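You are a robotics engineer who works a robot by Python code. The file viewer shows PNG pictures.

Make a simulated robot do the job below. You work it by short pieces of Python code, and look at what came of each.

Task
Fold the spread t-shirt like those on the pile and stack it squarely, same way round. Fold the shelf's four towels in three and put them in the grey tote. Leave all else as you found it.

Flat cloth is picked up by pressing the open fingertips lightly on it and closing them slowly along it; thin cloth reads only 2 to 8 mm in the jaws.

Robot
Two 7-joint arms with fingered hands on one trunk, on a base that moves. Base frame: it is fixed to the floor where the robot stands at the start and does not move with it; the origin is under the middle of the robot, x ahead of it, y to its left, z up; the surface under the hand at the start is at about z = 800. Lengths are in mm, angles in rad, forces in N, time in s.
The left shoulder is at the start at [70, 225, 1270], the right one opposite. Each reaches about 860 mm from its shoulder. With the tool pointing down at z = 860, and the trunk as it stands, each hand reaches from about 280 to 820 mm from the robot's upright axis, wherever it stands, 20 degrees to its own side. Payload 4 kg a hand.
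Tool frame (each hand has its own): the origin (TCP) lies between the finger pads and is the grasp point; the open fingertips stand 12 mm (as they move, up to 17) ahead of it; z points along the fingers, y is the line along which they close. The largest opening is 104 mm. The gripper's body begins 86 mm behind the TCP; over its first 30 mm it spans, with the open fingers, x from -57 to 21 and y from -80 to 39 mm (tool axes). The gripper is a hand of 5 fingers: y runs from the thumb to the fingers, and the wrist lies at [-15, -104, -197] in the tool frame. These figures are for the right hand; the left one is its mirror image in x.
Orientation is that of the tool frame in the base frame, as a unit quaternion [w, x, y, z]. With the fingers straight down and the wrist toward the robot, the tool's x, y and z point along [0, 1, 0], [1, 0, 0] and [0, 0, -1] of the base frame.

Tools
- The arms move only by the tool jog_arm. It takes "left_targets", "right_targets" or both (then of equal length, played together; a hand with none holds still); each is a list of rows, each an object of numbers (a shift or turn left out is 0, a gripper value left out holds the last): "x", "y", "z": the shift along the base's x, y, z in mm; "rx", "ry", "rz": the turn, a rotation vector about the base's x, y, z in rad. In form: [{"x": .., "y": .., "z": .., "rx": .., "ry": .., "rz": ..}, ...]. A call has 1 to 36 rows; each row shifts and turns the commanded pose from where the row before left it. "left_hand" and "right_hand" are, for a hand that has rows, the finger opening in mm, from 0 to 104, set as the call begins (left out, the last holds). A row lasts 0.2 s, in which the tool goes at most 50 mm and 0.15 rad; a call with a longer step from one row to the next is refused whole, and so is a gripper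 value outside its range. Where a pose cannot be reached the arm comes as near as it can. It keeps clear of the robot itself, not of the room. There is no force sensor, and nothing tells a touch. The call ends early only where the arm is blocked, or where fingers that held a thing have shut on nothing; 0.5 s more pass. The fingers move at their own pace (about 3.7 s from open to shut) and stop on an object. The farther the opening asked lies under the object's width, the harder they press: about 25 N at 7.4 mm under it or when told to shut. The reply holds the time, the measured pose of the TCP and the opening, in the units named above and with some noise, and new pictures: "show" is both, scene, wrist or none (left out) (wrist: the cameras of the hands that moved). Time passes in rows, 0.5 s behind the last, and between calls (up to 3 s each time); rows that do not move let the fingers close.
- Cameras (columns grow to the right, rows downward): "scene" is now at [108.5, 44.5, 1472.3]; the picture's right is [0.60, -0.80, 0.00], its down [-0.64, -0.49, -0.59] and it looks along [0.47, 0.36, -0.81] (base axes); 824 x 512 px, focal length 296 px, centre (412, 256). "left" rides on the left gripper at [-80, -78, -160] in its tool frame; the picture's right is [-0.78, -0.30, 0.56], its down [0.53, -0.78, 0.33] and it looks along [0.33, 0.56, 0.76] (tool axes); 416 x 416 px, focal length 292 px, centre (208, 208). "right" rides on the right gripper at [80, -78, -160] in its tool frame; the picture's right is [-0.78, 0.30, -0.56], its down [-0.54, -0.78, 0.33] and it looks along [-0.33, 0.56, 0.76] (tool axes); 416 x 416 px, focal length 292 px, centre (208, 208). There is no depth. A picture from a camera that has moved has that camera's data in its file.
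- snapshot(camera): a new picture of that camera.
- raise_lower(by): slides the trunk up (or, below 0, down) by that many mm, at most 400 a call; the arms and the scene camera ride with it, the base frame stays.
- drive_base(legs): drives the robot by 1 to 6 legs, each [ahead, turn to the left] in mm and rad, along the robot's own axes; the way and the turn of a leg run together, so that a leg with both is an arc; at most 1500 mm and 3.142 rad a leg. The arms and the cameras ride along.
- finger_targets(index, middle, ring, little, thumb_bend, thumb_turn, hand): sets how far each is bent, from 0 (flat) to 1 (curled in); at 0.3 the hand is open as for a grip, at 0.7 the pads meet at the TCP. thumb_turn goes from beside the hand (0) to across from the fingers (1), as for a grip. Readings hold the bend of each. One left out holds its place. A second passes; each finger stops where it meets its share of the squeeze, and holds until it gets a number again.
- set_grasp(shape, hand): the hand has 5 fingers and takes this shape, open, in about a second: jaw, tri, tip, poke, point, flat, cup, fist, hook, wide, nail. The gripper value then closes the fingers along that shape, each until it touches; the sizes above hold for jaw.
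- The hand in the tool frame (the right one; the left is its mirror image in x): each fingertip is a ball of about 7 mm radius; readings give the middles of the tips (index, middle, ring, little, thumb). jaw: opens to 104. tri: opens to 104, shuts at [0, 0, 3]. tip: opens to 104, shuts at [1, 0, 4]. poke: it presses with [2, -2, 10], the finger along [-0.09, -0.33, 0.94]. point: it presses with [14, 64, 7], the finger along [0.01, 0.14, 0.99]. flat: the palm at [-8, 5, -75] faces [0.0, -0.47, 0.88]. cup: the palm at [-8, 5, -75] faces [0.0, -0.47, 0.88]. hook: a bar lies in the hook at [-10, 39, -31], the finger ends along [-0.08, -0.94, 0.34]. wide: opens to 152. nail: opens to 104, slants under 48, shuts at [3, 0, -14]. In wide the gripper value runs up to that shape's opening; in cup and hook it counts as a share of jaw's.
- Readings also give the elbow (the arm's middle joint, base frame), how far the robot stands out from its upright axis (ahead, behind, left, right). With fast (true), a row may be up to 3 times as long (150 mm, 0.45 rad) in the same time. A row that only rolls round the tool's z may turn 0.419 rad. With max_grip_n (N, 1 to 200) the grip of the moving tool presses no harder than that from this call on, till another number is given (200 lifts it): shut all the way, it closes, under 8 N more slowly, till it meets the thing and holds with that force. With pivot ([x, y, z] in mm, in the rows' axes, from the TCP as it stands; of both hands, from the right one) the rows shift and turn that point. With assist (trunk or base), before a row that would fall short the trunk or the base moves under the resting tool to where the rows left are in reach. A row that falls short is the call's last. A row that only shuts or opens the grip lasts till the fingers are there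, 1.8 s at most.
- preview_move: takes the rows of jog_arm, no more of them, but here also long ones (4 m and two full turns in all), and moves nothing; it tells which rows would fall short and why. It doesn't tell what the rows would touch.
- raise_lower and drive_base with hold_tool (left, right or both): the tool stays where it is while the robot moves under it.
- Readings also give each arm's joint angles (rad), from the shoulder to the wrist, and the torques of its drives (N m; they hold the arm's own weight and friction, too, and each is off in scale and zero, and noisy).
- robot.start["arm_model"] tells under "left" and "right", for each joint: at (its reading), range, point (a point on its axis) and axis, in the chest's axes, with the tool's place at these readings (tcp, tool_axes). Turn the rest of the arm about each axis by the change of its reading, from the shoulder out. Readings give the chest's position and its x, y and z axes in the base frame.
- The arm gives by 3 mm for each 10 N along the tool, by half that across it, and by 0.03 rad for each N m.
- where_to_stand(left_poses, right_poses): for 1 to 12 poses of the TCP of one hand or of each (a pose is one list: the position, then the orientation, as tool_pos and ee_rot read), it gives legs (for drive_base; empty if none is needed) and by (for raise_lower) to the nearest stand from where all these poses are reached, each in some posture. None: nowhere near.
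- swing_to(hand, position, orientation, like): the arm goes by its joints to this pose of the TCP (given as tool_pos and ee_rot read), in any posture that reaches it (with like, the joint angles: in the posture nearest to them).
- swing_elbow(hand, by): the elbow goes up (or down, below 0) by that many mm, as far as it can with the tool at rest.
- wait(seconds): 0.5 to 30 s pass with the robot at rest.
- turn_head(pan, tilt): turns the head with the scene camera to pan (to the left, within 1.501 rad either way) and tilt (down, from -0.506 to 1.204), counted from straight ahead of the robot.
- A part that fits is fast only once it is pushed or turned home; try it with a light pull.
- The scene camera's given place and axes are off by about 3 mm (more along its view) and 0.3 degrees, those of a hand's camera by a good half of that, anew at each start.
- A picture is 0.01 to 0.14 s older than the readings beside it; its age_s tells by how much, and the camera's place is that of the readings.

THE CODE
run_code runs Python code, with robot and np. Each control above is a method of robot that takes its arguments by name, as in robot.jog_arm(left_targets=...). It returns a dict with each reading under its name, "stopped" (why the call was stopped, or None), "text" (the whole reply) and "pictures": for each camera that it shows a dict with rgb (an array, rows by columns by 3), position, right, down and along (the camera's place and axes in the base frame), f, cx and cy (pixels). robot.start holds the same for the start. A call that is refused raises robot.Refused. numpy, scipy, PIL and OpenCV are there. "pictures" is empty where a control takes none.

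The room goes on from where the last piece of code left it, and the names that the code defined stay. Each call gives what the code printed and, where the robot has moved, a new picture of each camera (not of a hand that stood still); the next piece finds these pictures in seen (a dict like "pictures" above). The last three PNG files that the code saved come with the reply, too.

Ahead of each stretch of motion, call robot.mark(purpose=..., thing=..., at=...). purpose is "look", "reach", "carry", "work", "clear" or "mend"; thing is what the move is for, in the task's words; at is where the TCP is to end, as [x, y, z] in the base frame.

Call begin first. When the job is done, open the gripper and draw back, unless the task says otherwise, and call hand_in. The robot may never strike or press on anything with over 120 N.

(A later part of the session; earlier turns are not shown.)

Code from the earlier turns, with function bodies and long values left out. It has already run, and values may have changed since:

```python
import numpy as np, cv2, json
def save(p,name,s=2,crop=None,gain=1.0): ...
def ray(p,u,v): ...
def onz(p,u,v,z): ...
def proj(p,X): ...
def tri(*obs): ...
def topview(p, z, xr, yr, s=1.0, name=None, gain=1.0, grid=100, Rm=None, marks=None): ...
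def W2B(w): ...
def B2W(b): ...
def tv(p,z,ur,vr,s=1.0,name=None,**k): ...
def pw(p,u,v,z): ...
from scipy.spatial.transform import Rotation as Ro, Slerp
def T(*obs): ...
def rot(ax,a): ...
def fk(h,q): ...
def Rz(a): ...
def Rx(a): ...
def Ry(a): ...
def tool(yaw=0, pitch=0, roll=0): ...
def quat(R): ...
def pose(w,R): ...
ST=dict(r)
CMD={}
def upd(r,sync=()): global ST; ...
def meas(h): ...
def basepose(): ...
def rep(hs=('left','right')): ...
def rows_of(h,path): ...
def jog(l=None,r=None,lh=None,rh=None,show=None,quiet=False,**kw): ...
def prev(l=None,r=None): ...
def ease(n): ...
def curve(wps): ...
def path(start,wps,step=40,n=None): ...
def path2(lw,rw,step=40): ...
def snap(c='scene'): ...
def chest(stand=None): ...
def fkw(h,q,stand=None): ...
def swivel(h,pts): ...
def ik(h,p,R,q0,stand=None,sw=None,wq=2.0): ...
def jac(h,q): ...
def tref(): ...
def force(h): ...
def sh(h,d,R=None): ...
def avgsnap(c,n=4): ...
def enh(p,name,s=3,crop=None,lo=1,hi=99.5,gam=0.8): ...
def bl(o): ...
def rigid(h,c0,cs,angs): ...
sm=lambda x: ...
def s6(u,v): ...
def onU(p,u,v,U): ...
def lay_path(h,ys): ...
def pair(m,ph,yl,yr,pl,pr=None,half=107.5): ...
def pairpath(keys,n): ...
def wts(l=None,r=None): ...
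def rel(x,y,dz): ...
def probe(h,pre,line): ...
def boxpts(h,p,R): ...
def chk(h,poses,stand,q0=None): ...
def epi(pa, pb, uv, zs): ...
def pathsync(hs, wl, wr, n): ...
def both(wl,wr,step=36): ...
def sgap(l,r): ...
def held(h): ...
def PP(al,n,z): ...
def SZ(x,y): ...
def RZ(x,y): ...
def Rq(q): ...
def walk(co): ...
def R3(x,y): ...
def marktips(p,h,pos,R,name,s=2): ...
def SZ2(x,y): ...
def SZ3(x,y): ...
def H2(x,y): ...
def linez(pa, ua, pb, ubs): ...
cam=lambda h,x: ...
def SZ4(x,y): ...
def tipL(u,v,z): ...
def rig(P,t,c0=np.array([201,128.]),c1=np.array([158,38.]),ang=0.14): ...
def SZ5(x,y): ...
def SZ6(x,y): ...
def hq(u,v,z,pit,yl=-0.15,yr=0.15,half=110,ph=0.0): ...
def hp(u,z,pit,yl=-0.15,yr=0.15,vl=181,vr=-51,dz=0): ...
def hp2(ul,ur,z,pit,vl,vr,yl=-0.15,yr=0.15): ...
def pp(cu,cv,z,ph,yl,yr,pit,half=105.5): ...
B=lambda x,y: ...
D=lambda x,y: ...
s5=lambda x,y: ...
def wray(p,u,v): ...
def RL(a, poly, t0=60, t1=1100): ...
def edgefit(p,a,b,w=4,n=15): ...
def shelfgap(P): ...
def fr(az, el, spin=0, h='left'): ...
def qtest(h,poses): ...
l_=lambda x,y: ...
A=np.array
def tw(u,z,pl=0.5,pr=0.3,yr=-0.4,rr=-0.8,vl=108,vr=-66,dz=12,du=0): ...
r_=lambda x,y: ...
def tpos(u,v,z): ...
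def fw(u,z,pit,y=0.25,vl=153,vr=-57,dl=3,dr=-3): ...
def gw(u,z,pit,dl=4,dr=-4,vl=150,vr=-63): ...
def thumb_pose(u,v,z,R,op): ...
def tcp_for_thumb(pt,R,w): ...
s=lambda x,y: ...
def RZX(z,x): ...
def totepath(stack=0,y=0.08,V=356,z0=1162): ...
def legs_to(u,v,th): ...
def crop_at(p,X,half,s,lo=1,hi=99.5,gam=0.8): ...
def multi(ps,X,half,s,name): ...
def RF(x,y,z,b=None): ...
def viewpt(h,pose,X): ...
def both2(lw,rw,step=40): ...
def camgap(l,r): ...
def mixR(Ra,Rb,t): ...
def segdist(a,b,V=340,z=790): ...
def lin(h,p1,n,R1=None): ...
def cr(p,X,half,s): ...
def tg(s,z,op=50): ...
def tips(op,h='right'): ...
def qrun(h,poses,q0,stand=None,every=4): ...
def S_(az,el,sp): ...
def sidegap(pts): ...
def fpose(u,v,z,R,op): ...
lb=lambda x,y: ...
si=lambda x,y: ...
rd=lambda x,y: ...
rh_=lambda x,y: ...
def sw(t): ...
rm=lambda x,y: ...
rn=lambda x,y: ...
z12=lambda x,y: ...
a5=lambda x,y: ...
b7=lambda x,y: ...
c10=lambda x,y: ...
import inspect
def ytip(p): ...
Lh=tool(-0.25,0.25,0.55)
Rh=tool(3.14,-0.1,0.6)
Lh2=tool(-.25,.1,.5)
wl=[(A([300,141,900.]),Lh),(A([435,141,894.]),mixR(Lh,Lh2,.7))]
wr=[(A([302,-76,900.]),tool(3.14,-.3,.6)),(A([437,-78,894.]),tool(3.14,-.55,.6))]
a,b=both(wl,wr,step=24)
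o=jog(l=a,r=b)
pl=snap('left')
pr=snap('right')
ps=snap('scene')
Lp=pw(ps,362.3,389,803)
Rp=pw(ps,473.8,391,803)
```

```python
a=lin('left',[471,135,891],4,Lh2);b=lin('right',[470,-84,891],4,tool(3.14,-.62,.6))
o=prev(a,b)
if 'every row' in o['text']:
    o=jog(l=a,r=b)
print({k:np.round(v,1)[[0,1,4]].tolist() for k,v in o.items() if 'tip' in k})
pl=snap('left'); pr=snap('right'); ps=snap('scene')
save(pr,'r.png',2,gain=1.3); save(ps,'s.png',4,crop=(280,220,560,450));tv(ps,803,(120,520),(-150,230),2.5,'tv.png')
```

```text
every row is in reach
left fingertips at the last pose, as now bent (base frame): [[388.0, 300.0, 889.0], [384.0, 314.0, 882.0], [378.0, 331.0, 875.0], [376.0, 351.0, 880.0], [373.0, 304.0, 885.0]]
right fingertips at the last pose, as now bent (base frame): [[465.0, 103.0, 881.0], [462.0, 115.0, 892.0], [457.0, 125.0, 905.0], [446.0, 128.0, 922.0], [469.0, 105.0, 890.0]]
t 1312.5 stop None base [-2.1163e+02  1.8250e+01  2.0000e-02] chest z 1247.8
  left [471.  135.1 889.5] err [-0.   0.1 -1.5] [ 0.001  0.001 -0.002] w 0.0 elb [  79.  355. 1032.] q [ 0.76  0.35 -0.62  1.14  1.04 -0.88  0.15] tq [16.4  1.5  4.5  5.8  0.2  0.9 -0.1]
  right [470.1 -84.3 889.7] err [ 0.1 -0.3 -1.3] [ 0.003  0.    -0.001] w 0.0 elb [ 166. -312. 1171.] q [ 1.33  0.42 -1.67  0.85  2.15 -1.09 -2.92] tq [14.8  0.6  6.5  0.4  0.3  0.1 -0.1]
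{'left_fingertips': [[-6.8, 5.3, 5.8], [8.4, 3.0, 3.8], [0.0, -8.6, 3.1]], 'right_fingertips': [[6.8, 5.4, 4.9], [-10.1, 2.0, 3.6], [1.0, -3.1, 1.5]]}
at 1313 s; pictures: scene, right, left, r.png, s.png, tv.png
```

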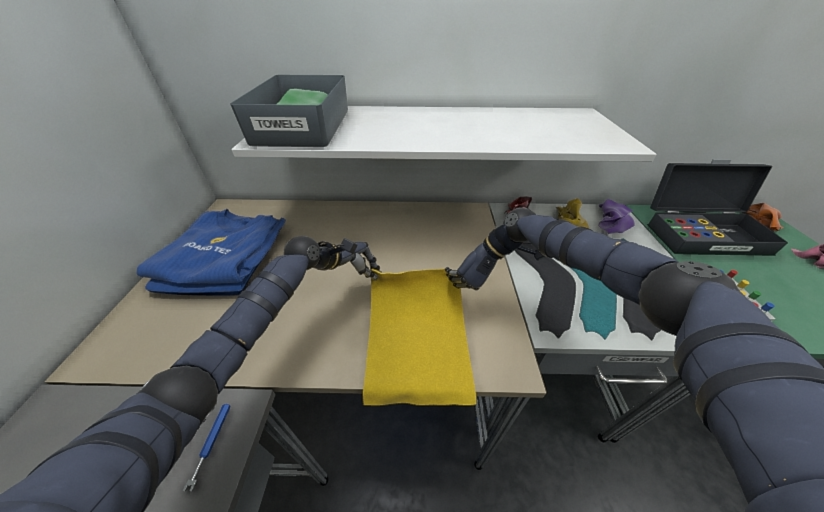

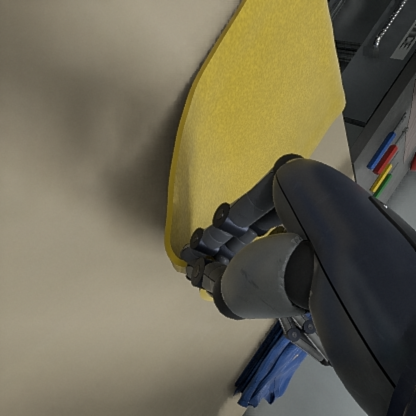

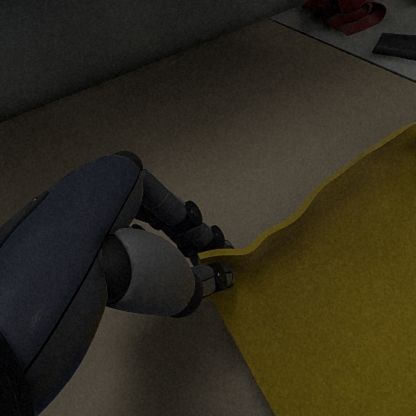

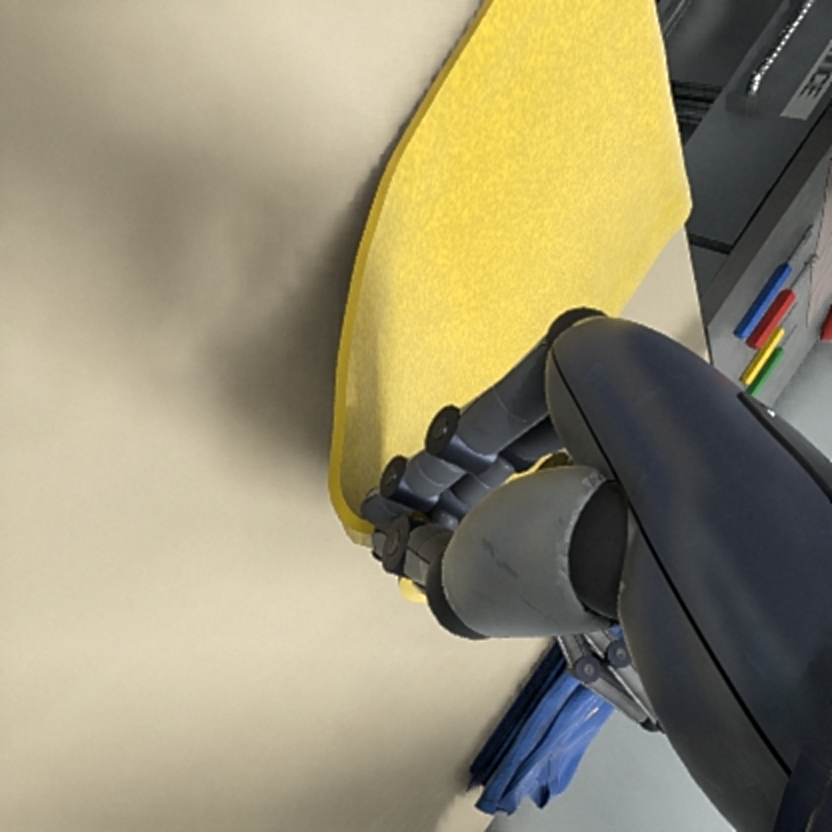

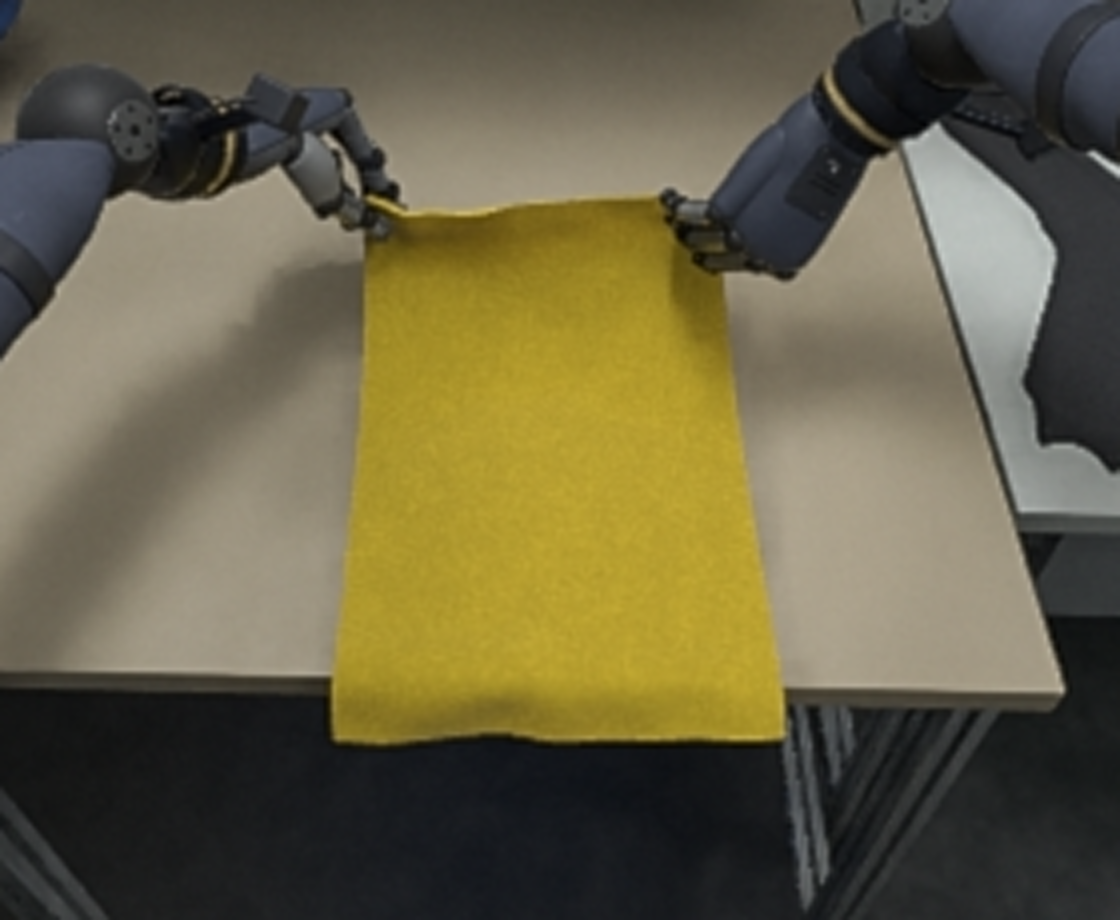

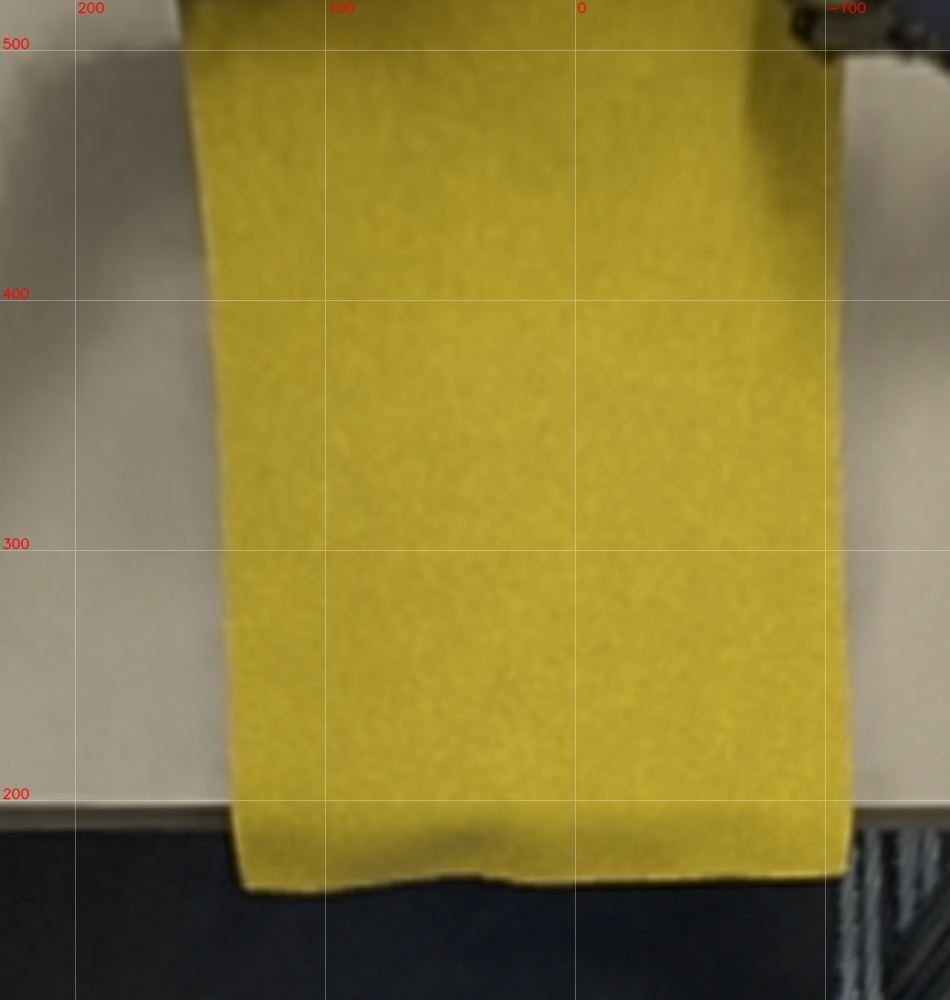

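```python
Lf=tool(-.75,.95)
wl=[(A([428,133,888.]),mixR(Lh2,Lf,.25)),(A([383,130,876.]),mixR(Lh2,Lf,.55)),(A([346,127,852.]),mixR(Lh2,Lf,.85)),(A([327,126,835.]),Lf)]
wr=[(A([428,-87,888.]),tool(3.16,-.7,.55)),(A([383,-90,876.]),tool(3.2,-.78,.5)),(A([346,-93,853.]),tool(3.26,-.86,.44)),(A([329,-94,838.]),tool(3.3,-.9,.4))]
a,b=both(wl,wr,step=22);print(len(a),camgap(a,b))
o=prev(a,b)
qrun('left',a,ST['left_joint angles'],every=3);qrun('right',b,ST['right_joint angles'],every=3)
print([j['range'] for j in robot.start['arm_model']['right']['joints']] if 'joints' in robot.start['arm_model']['right'] else robot.start['arm_model']['right'].keys())
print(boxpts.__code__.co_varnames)
p_,R_=b[-1]
for q in([6,19.5,4],[10,32,-15],[12,48,-40],[14,41,-70],[-43,41,-70],[-43,45,-45],[80,-78,-160],[-15,-104,-197]):print(q,(p_+R_@A(q)).round())
```

```text
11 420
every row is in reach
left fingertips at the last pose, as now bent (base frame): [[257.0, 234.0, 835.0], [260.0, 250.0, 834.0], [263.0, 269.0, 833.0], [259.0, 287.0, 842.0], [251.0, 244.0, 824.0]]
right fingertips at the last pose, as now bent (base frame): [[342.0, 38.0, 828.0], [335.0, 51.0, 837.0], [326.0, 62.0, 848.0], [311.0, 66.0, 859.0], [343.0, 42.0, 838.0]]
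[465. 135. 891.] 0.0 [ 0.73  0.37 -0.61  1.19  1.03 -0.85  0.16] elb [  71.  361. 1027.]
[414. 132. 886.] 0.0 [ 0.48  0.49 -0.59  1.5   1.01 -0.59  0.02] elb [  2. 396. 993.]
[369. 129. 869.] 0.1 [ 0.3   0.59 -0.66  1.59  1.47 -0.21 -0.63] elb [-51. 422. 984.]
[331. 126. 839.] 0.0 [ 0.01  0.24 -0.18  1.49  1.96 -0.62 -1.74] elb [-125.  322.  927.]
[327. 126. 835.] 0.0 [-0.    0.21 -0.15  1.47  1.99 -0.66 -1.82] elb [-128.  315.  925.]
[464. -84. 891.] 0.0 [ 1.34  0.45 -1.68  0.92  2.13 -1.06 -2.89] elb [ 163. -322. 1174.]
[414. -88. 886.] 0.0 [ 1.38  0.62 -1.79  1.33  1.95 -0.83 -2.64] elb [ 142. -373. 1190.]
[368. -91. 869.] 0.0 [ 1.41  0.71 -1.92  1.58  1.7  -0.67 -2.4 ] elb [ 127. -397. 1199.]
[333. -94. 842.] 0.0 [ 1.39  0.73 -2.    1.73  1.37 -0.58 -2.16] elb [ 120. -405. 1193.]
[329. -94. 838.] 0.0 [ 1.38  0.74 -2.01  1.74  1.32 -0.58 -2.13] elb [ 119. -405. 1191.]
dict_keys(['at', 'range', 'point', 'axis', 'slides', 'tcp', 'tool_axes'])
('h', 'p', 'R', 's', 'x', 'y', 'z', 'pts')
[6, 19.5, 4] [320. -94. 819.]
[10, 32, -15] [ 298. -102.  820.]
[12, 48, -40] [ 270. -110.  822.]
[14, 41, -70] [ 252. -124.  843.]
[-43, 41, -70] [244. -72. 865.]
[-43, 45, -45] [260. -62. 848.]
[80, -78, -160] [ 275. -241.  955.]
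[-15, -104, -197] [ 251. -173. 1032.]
at 1313 s; pictures: scene
```

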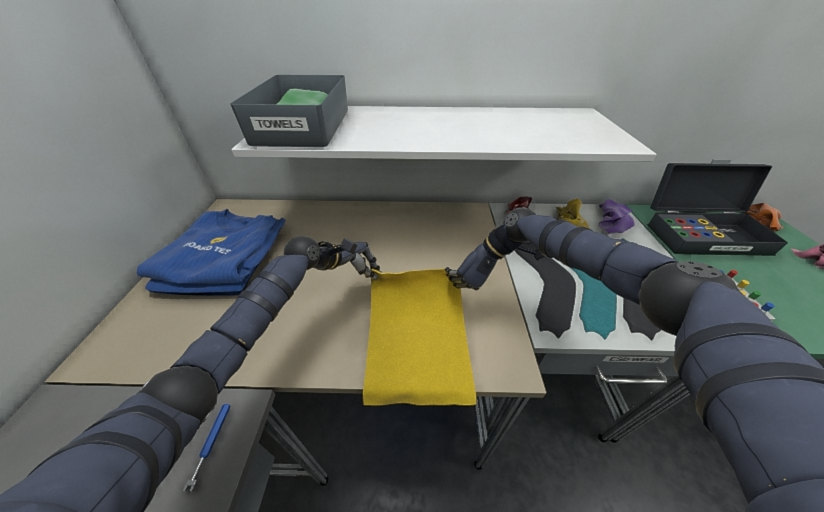

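```python
robot.mark(purpose='work',thing='yellow towel, far third folded back',at=list(W2B(wl[-1][0])))
o=jog(l=a,r=b)
print({k:np.round(v,1)[[0,1,4]].tolist() for k,v in o.items() if 'tip' in k})
pl=snap('left'); pr=snap('right'); ps=snap('scene')
enh(pl,'l.png',2);save(pr,'r.png',2,gain=1.3); tv(ps,806,(120,520),(-150,230),2.5,'tv.png')
```

```text
t 1315.9 stop None base [-2.1163e+02  1.8250e+01  2.0000e-02] chest z 1247.8
  left [326.4 126.2 834.3] err [-0.6  0.2 -0.7] [-0.007 -0.003  0.002] w 0.0 elb [-127.  326.  927.] q [ 0.    0.25 -0.2   1.47  2.09 -0.63 -1.87] tq [ 7.   2.4  1.4  7.3  0.6 -0.3  0. ]
  right [328.9 -94.2 837.3] err [-0.1 -0.2 -0.7] [ 0.003  0.004 -0.003] w 0.0 elb [ 126. -399. 1205.] q [ 1.45  0.71 -2.1   1.74  1.35 -0.52 -2.1 ] tq [11.1  0.3  6.8  0.7 -0.   0.4 -0.1]
{'left_fingertips': [[-7.0, 6.5, 4.9], [8.4, 3.0, 3.8], [-1.2, -8.9, 4.8]], 'right_fingertips': [[7.2, 3.8, 5.3], [-10.5, 1.8, 4.1], [1.0, -3.1, 1.5]]}
at 1316 s; pictures: scene, right, left, l.png, r.png, tv.png
```

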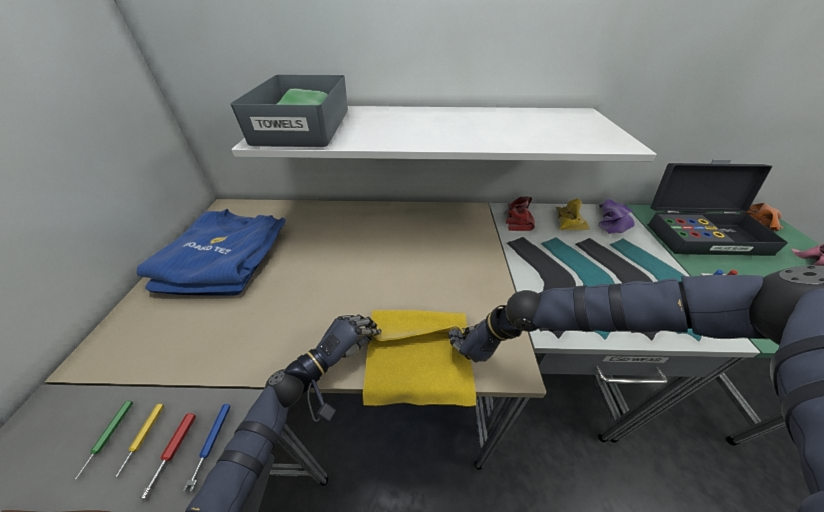

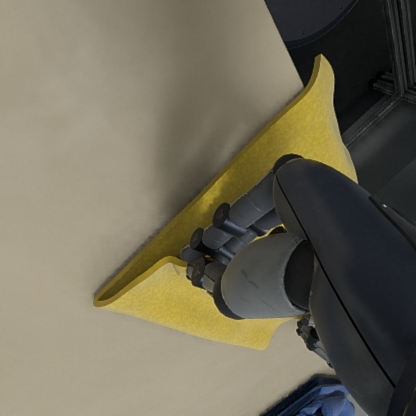

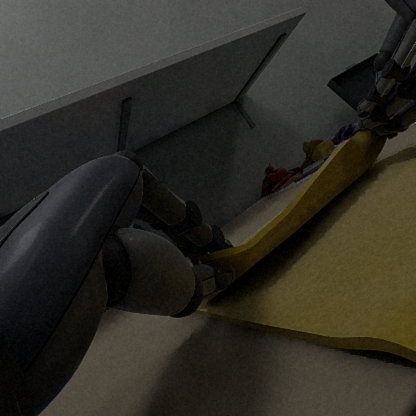

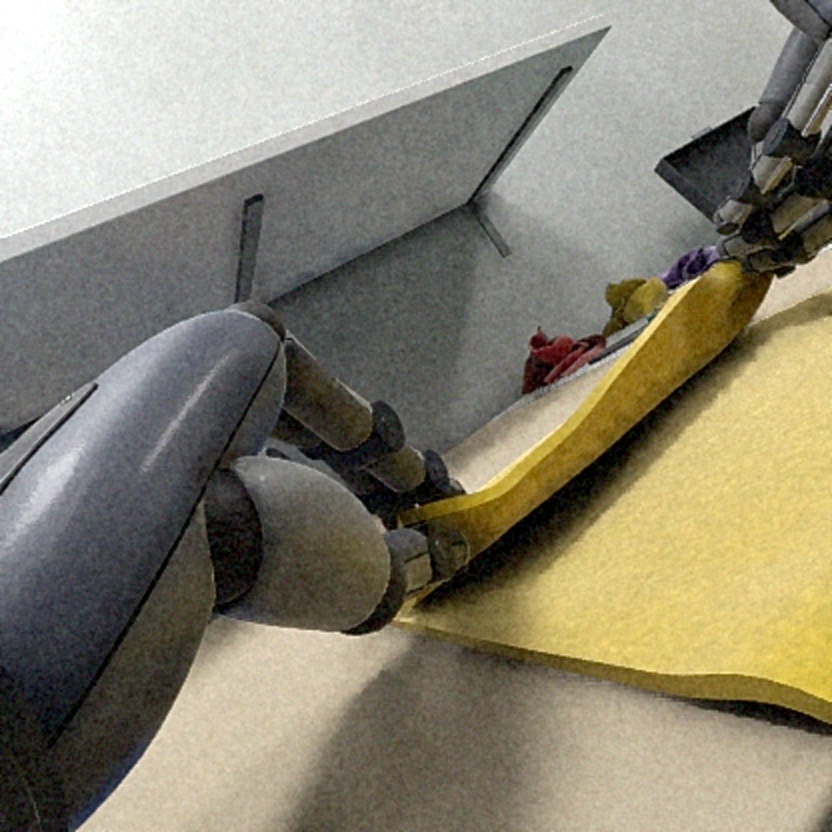

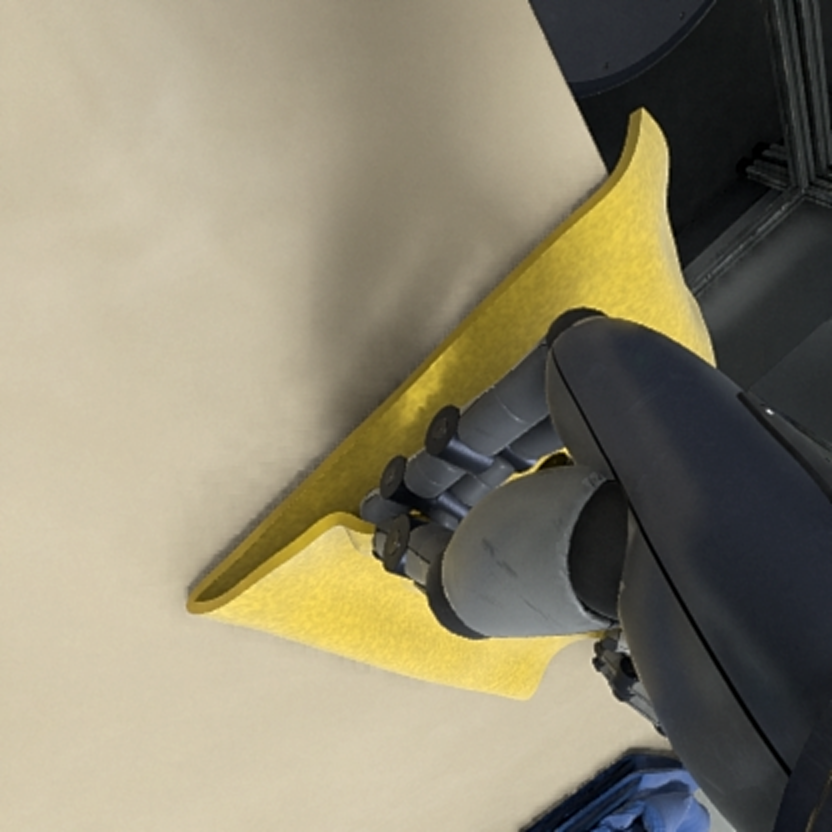

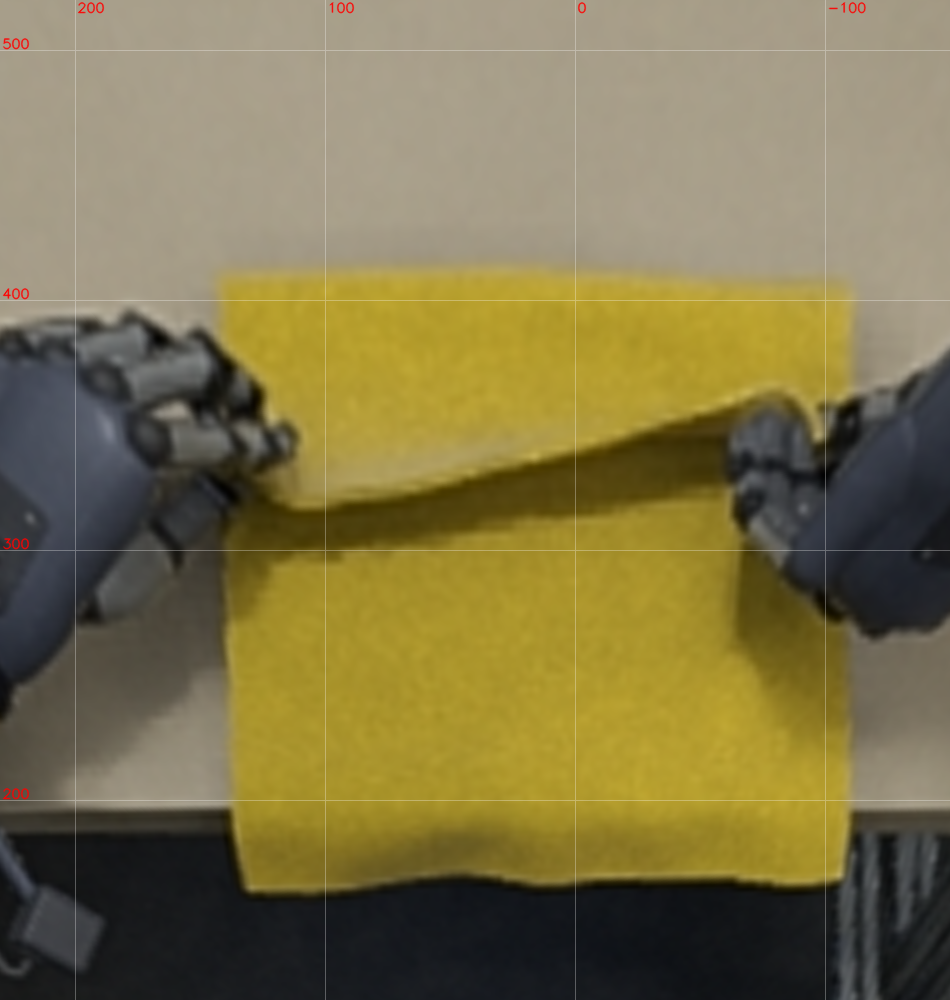

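```python
robot.mark(purpose='clear',thing='yellow towel, far third',at=list(W2B([262,178,872])))
Rf=CMD['right'][1]
pa=[CMD['left']]*3;pb=[CMD['right']]*3
wl=[(A([307,146,837.]),Lf),(A([284,168,850.]),Lf),(A([250,176,880.]),tool(-.55,1.0))]
wr=[(A([304,-106,839.]),Rf),(A([280,-130,856.]),Rf),(A([255,-150,900.]),Rf@Rz(0.35))]
a,b=both(wl,wr,step=20);print(len(a),camgap(a,b))
print((Rf@Rz(0.35))[:,1],Rf[:,1])
o=prev(pa+a,pb+b)
qrun('left',a,ST['left_joint angles'],every=3);qrun('right',b,ST['right_joint angles'],every=3)
```

```text
11 462
[-0.67163509  0.50272448 -0.54421907] [-0.66194631  0.20316638 -0.72149186]
every row is in reach
left fingertips at the last pose, as now bent (base frame): [[168.0, 251.0, 881.0], [168.0, 268.0, 879.0], [167.0, 287.0, 878.0], [159.0, 303.0, 887.0], [160.0, 259.0, 869.0]]
right fingertips at the last pose, as now bent (base frame): [[294.0, -41.0, 890.0], [291.0, -28.0, 902.0], [287.0, -19.0, 916.0], [275.0, -15.0, 931.0], [297.0, -40.0, 899.0]]
[322. 131. 835.] 0.0 [-0.01  0.27 -0.2   1.48  2.08 -0.62 -1.85] elb [-131.  332.  929.]
[286. 167. 848.] 0.0 [-0.13  0.35 -0.13  1.62  2.12 -0.65 -1.82] elb [-169.  358.  937.]
[263. 174. 866.] 0.0 [-0.26  0.33 -0.08  1.76  2.12 -0.56 -1.84] elb [-209.  350.  940.]
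[250. 176. 879.] 0.0 [-0.34  0.27 -0.05  1.86  2.11 -0.49 -1.87] elb [-237.  331.  941.]
[250. 176. 880.] 0.0 [-0.35  0.26 -0.04  1.87  2.11 -0.48 -1.88] elb [-239.  329.  941.]
[323. -96. 838.] 0.0 [ 1.45  0.72 -2.11  1.76  1.32 -0.52 -2.08] elb [ 124. -403. 1206.]
[ 282. -128.  854.] 0.0 [ 1.48  0.88 -2.13  1.94  1.21 -0.55 -2.02] elb [  90. -442. 1217.]
[ 263. -144.  878.] 0.0 [ 1.51  1.02 -2.12  2.02  1.36 -0.49 -2.09] elb [  57. -470. 1226.]
[ 255. -150.  898.] 0.0 [ 1.52  1.11 -2.1   2.06  1.55 -0.45 -2.17] elb [  32. -487. 1229.]
[ 255. -150.  900.] 0.0 [ 1.52  1.12 -2.09  2.06  1.58 -0.45 -2.18] elb [  30. -488. 1229.]
at 1316 s; pictures: scene
```

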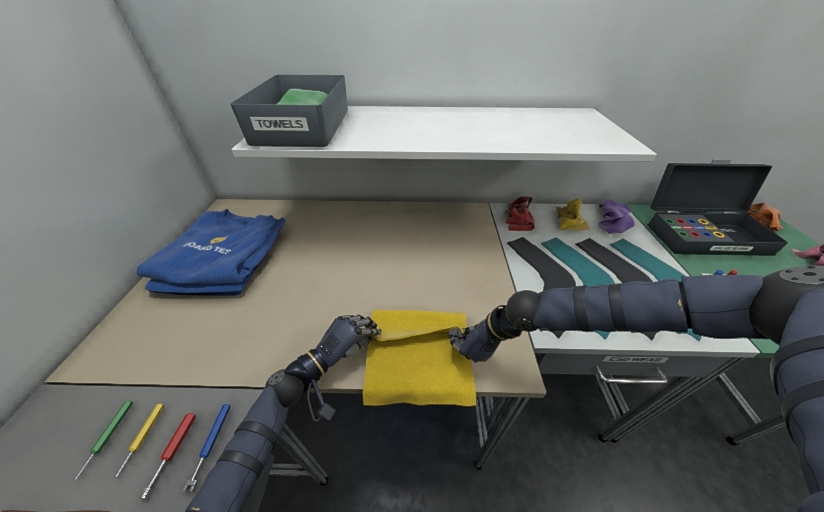

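```python
o=jog(l=pa[:1]+a,r=pb[:1]+b,lh=25,rh=26)
pl=snap('left'); pr=snap('right'); ps=snap('scene')
enh(pl,'l.png',2);save(pr,'r.png',2,gain=1.3); tv(ps,806,(120,520),(-150,230),2.5,'tv.png')
```

```text
t 1319.4 stop None base [-2.1163e+02  1.8250e+01  2.0000e-02] chest z 1247.3
  left [250.  176.9 878.4] err [-0.   0.9 -1.6] [0.    0.    0.003] w 25.4 elb [-239.  329.  940.] q [-0.35  0.26 -0.04  1.86  2.11 -0.48 -1.88] tq [ 2.5  2.2  1.4  7.1  0.6 -0.5 -0. ]
  right [ 255.3 -150.4  899.1] err [ 0.3 -0.4 -0.9] [-0.     0.006 -0.001] w 28.5 elb [  29. -488. 1228.] q [ 1.51  1.12 -2.08  2.05  1.59 -0.46 -2.2 ] tq [8.6 0.4 6.5 1.6 0.  0.7 0. ]
at 1319 s; pictures: scene, right, left, l.png, r.png, tv.png
```

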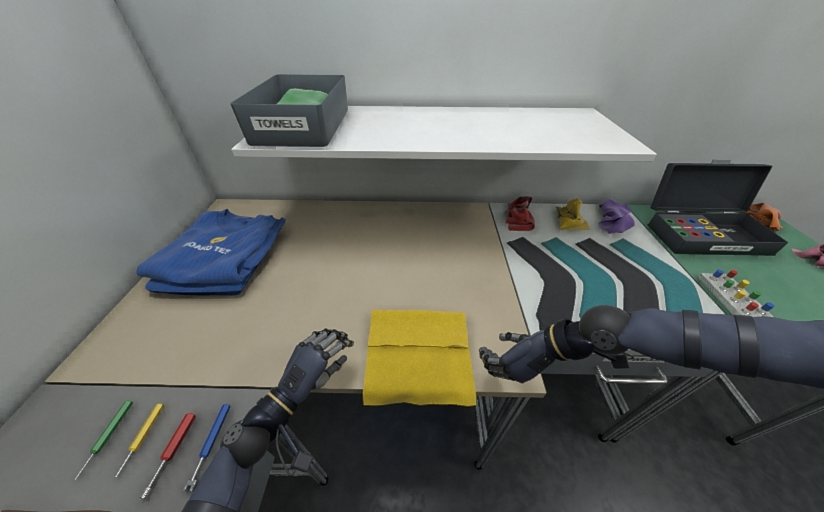

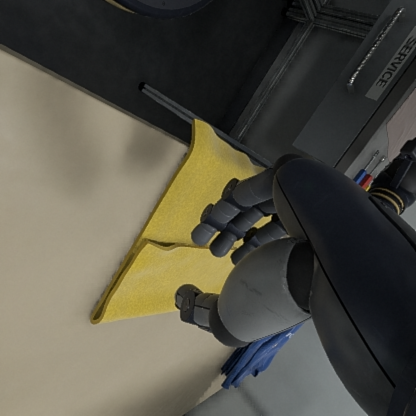

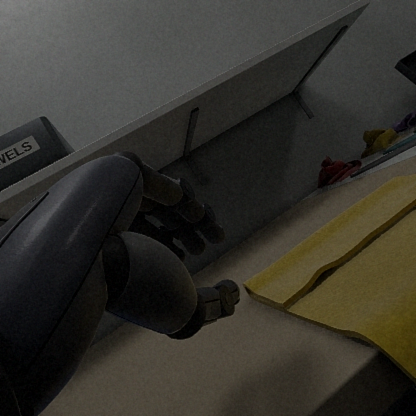

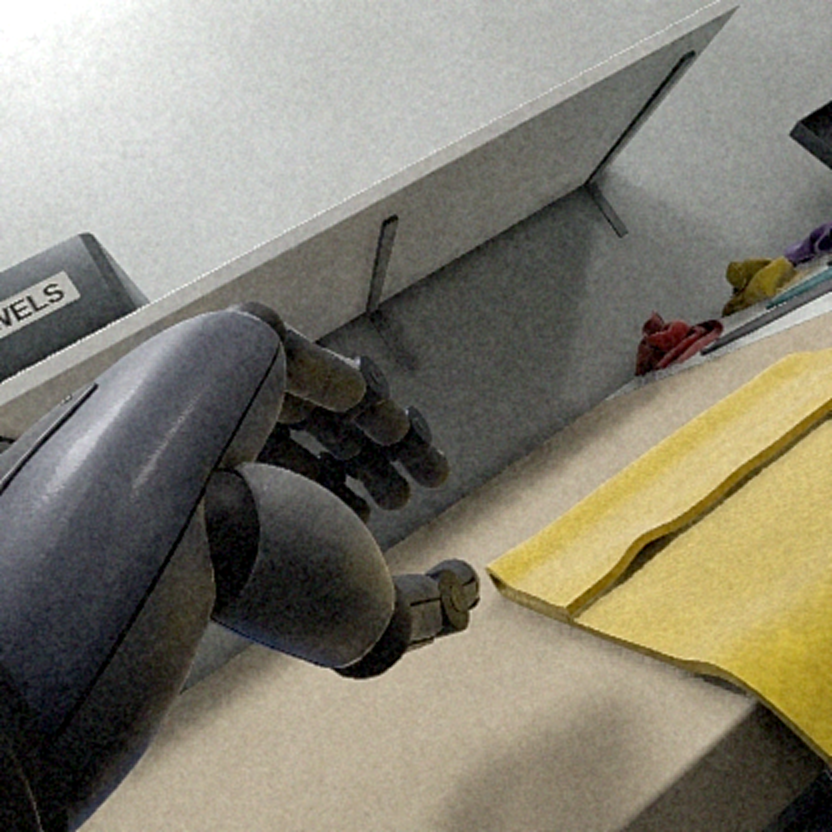

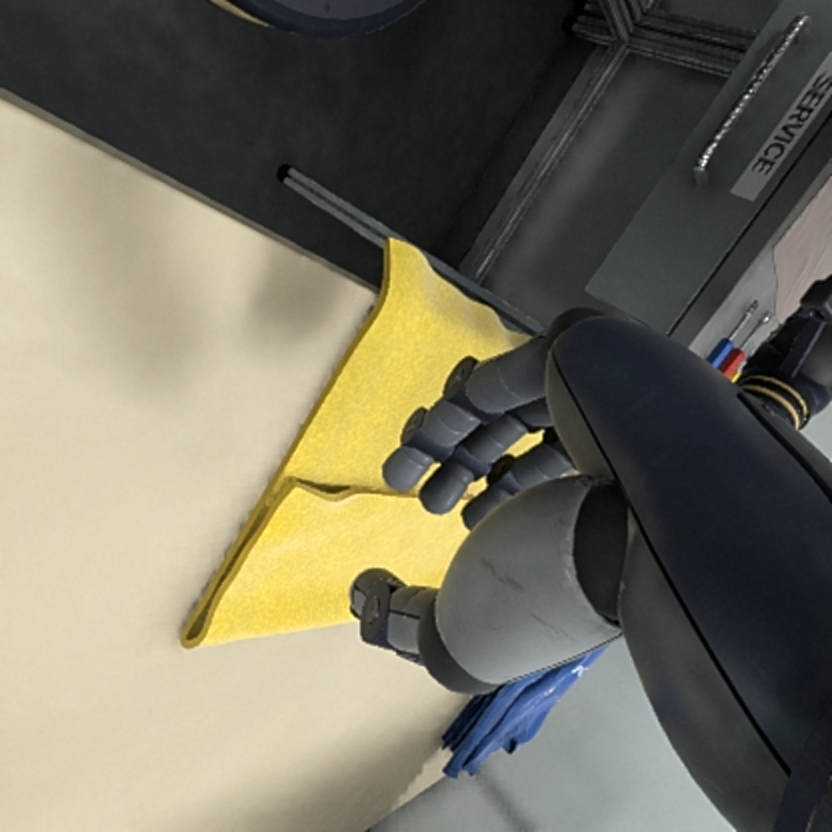

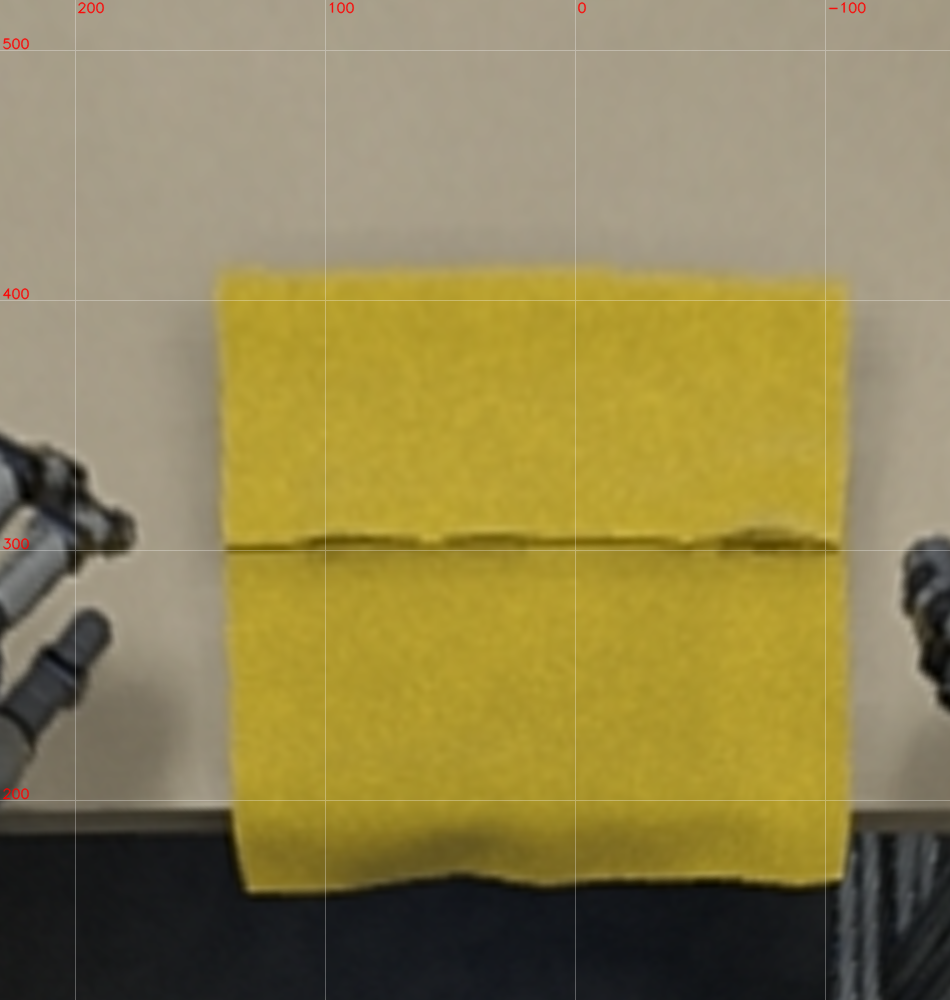

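```python
save(ps,'s.png',8,crop=(350,370,490,420))
save(pr,'r.png',8,crop=(160,100,280,190),gain=1.2)
print(T((pr,194.5,119.5),(ps,475.7,404.8)))
print('table edge',pw(pr,185,143,800),pw(pr,100,97,800),pw(ps,340,388.6,800),pw(ps,500,391.5,800))
hs=[(475.7,404.8),(465,405.5),(445,404.5),(420,405.3),(405,403.5),(380,405.5),(363.3,405)]
for u,v in[(202,121),(212,128),(225,139),(245,153),(258,165)]: print(RL((pr,u,v),[(ps,*q) for q in hs]))
```

```text
(array([ 178. , -109.3,  787.3]), [2.0, 2.0])
table edge [ 201.6 -116.4  800. ] [ 201.2 -205.   800. ] [199.4 189.9 800. ] [ 200.5 -164.9  800. ]
(array([177., -91., 780.]), 0.0)
(array([177., -73., 780.]), 0.0)
(array([179., -40., 777.]), 0.0)
(array([179.,  20., 771.]), 0.0)
(array([183.,  97., 753.]), 0.0)
at 1319 s; pictures: s.png, r.png
```

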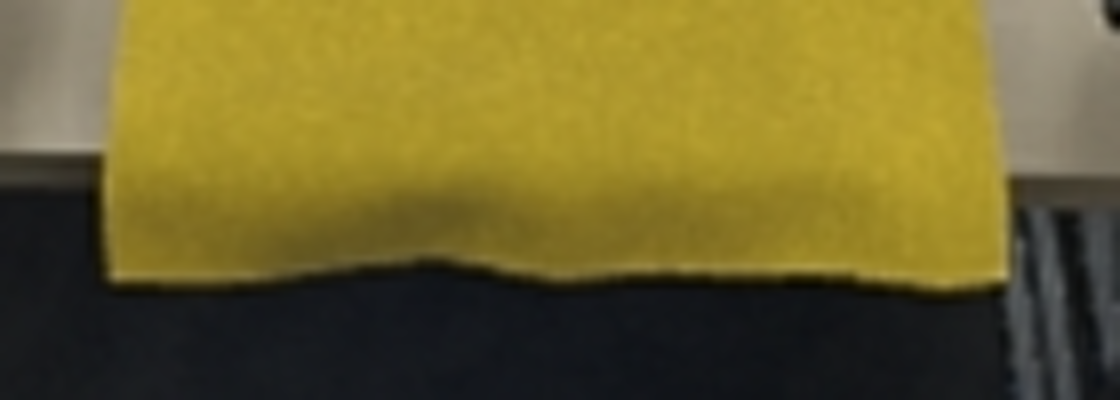

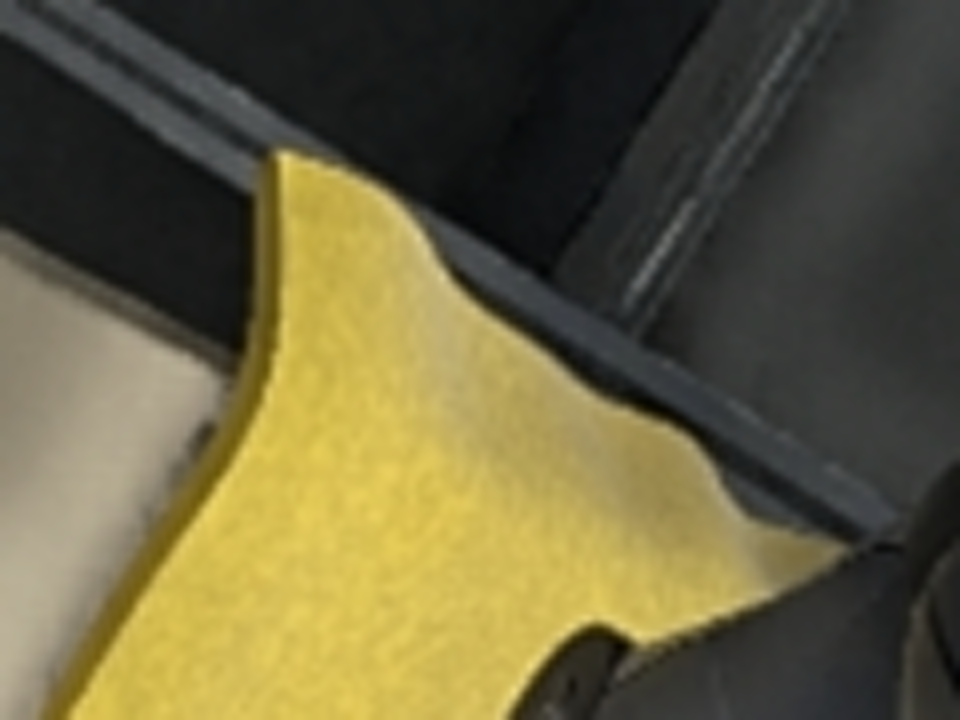

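```python
print(T((pr,266,168),(ps,363.5,405)))
for V in(136,138): 
    o_,d_=wray(ps,363.5,405);t=(V-o_[1])/d_[1];print((o_+t*d_).round(1))
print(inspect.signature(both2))
# finger/thumb geometry for the two pinch poses
for h,R,op in(('left',tool(-.12,1.12),36),('right',tool(.12,1.12),36),('right',tool(.14,.95),26)):
    p,_=thumb_pose(186,0,768,R,op);print(h,p.round(1),(p+tips(op,h)@R.T).round(0).tolist())
```

```text
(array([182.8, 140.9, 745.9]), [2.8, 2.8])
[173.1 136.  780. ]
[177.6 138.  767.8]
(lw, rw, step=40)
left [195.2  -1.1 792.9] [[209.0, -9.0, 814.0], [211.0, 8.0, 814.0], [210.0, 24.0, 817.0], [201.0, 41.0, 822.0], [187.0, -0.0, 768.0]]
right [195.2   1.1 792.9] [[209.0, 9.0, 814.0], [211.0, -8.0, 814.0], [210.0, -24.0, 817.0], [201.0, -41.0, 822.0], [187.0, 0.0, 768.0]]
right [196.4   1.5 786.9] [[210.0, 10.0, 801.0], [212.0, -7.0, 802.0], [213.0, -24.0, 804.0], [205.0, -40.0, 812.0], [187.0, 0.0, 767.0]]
at 1319 s; pictures: none, as the robot has not moved
```

```python
RLn=tool(-.12,1.12);RRn=tool(.12,1.12);VL=119;VR=-92;op=48
R0r=CMD['right'][1]
rv=Ro.from_matrix(R0r.T@RRn).as_rotvec();print(rv,np.linalg.norm(rv))
wr=[(A([215,-140,915.]),mixR(R0r,RRn,.35)),(A([172,-118,890.]),mixR(R0r,RRn,.72)),(A([150,-98,835.]),mixR(R0r,RRn,.97)),thumb_pose(140,VR,759,RRn,op)]
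wl=[(A([215,165,885.]),tool(-.42,1.04)),(A([175,145,868.]),tool(-.27,1.08)),(A([152,126,830.]),tool(-.14,1.11)),thumb_pose(140,VL,757,RLn,op)]
a,b=both(wl,wr,step=40);print(len(a),camgap(a,b))
o=prev(a,b)
ql,_=qrun('left',a,ST['left_joint angles'],every=4);qr,_=qrun('right',b,ST['right_joint angles'],every=4)
q=np.array(ST['left_joint angles']);g=[]
for p_,R_ in a:
    q,e,pts=ik('left',p_,R_,q);g.append(round(sidegap(pts)))
print(g)
```

```text
[ 0.26303457 -0.34297463  2.4409952 ] 2.4789667884105744
20 92
left hand would fall short: row 17, 19, 20 (row 17: the arm would meet the robot's body; short by 6.0 mm and 0.017 rad; another posture of the arm reaches the last pose; with assist the robot looks for a place from which the rows are in reach)
right hand would fall short: row 19, 20 (row 19: the arm would meet the robot's body; short by 23.0 mm and 0.052 rad; another posture of the arm reaches the last pose; with assist the robot looks for a place from which the rows are in reach)
left fingertips at the last pose, as now bent (base frame): [[107.0, 165.0, 802.0], [103.0, 182.0, 802.0], [96.0, 197.0, 804.0], [81.0, 208.0, 811.0], [88.0, 166.0, 766.0]]
right fingertips at the last pose, as now bent (base frame): [[183.0, -13.0, 806.0], [191.0, -28.0, 805.0], [197.0, -45.0, 807.0], [195.0, -62.0, 814.0], [169.0, -28.0, 768.0]]
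[248. 176. 881.] 0.0 [-0.36  0.25 -0.04  1.87  2.11 -0.48 -1.88] elb [-241.  327.  941.]
[227. 169. 885.] 0.0 [-0.45  0.14 -0.01  1.94  2.11 -0.47 -1.98] elb [-272.  292.  945.]
[204. 160. 883.] 0.0 [-0.55 -0.01  0.03  1.97  2.13 -0.51 -2.13] elb [-302.  241.  956.]
[179. 147. 871.] 0.0 [-0.64 -0.2   0.06  1.95  2.18 -0.61 -2.33] elb [-321.  181.  975.]
[155. 132. 845.] 0.0 [-0.69 -0.39  0.12  1.84  2.27 -0.77 -2.58] elb [-323.  121.  998.]
[152. 118. 787.] 0.0 [-0.6  -0.4   0.16  1.56  2.44 -0.9  -2.82] elb [-298.  118.  984.]
[ 253. -150.  902.] 0.0 [ 1.5   1.14 -2.08  2.06  1.61 -0.43 -2.2 ] elb [  24. -491. 1227.]
[ 229. -144.  914.] 0.1 [ 0.96  1.3  -1.63  2.11  2.35 -0.21 -2.77] elb [ -43. -514. 1185.]
[ 202. -135.  912.] 0.0 [-0.32  1.02 -0.39  2.12  2.61 -0.28 -3.  ] elb [-169. -481. 1072.]
[ 176. -121.  894.] 0.0 [-0.61  0.46 -0.15  2.05  2.62 -0.44 -3.  ] elb [-287. -351.  993.]
[ 152. -104.  856.] 0.0 [-0.71 -0.03 -0.06  1.89  2.72 -0.63 -3.  ] elb [-338. -197.  985.]
[152. -91. 789.] 0.0 [-0.63 -0.22  0.02  1.59  2.77 -0.81 -3.  ] elb [-311. -135.  975.]
[115, 117, 119, 120, 122, 124, 126, 129, 131, 133, 136, 139, 142, 146, 152, 157, 163, 171, 177, 181]
at 1319 s; pictures: scene
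```

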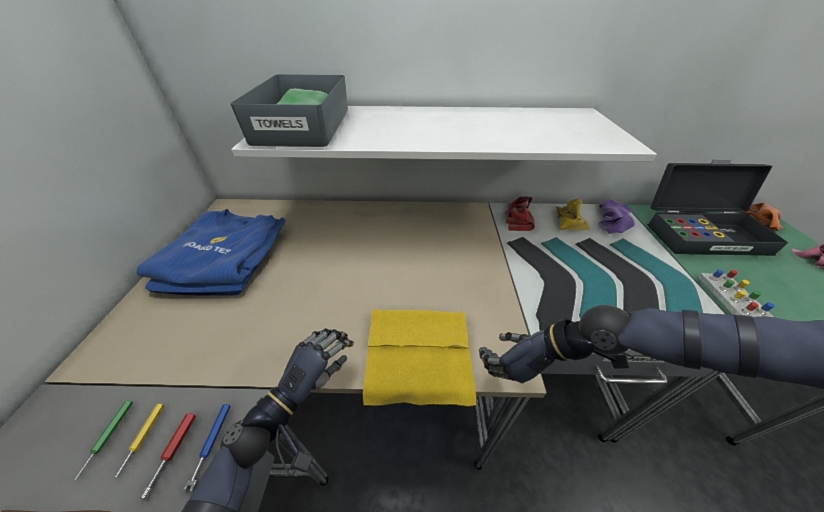

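```python
print(np.round(robot.start['arm_model']['left']['range'],2).tolist());print(np.round(robot.start['arm_model']['right']['range'],2).tolist())
def pv(l=None,r=None):
    a={}
    if l is not None and r is not None:
        n=max(len(l),len(r));l=list(l)+[l[-1]]*(n-len(l));r=list(r)+[r[-1]]*(n-len(r))
    if l is not None: a['left_targets']=rows_of('left',l)
    if r is not None: a['right_targets']=rows_of('right',r)
    o=robot.preview_move(**a);return ' | '.join(x[:170] for x in o['text'].split('\n') if 'fingertips' not in x)
for yaw,pit,u0 in[(.12,1.12,150),(.2,1.12,148),(.2,1.0,148),(.3,1.05,148),(.12,.95,148)]:
    R=tool(-yaw,pit)
    wl=[(A([215,165,875.]),mixR(CMD['left'][1],R,.3)),(A([182,145,850.]),mixR(CMD['left'][1],R,.6)),(A([163,126,818.]),mixR(CMD['left'][1],R,.9)),thumb_pose(u0,VL,757,R,op)]
    a=path('left',wl,step=30);a+=[thumb_pose(u,VL,757,R,op) for u in(165,186)]
    print('L',yaw,pit,u0,len(a),pv(a))
    R=tool(yaw,pit)
    wr=[(A([220,-140,910.]),mixR(R0r,R,.35)),(A([185,-120,880.]),mixR(R0r,R,.72)),(A([163,-98,825.]),mixR(R0r,R,.97)),thumb_pose(u0,VR,759,R,op)]
    b=path('right',wr,step=40);b+=[thumb_pose(u,VR,759,R,op) for u in(165,186)]
    print('R',yaw,pit,u0,len(b),pv(None,b))
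```

```text
[[-1.15, 2.97], [-0.4, 2.57], [-2.57, 2.57], [0.03, 2.51], [-2.86, 2.86], [-2.01, 2.01], [-3.0, 3.0]]
[[-1.15, 2.97], [-0.4, 2.57], [-2.57, 2.57], [0.03, 2.51], [-2.86, 2.86], [-2.01, 2.01], [-3.0, 3.0]]
L 0.12 1.12 150 9 left hand would fall short: row 5, 6, 7 (row 5: the arm would meet the robot's body; short by 4.0 mm and 0.017 rad; another posture of the arm reaches the last pose; with
R 0.12 1.12 150 23 right hand would fall short: row 20, 21 (row 20: the arm would meet the robot's body; short by 16.0 mm and 0.052 rad; another posture of the arm reaches the last pose; wi
L 0.2 1.12 148 9 every row is in reach
R 0.2 1.12 148 23 every row is in reach
L 0.2 1.0 148 9 every row is in reach
R 0.2 1.0 148 23 every row is in reach
L 0.3 1.05 148 9 every row is in reach
R 0.3 1.05 148 23 every row is in reach
L 0.12 0.95 148 9 left hand would fall short: row 5, 6, 7 (row 5: the arm would meet the robot's body; short by 4.0 mm and 0.017 rad; another posture of the arm reaches the last pose; with
R 0.12 0.95 148 24 right hand would fall short: row 21, 22 (row 21: the arm would meet the robot's body; short by 6.0 mm and 0.017 rad; another posture of the arm reaches the last pose; wit
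at 1319 s; pictures: scene
```

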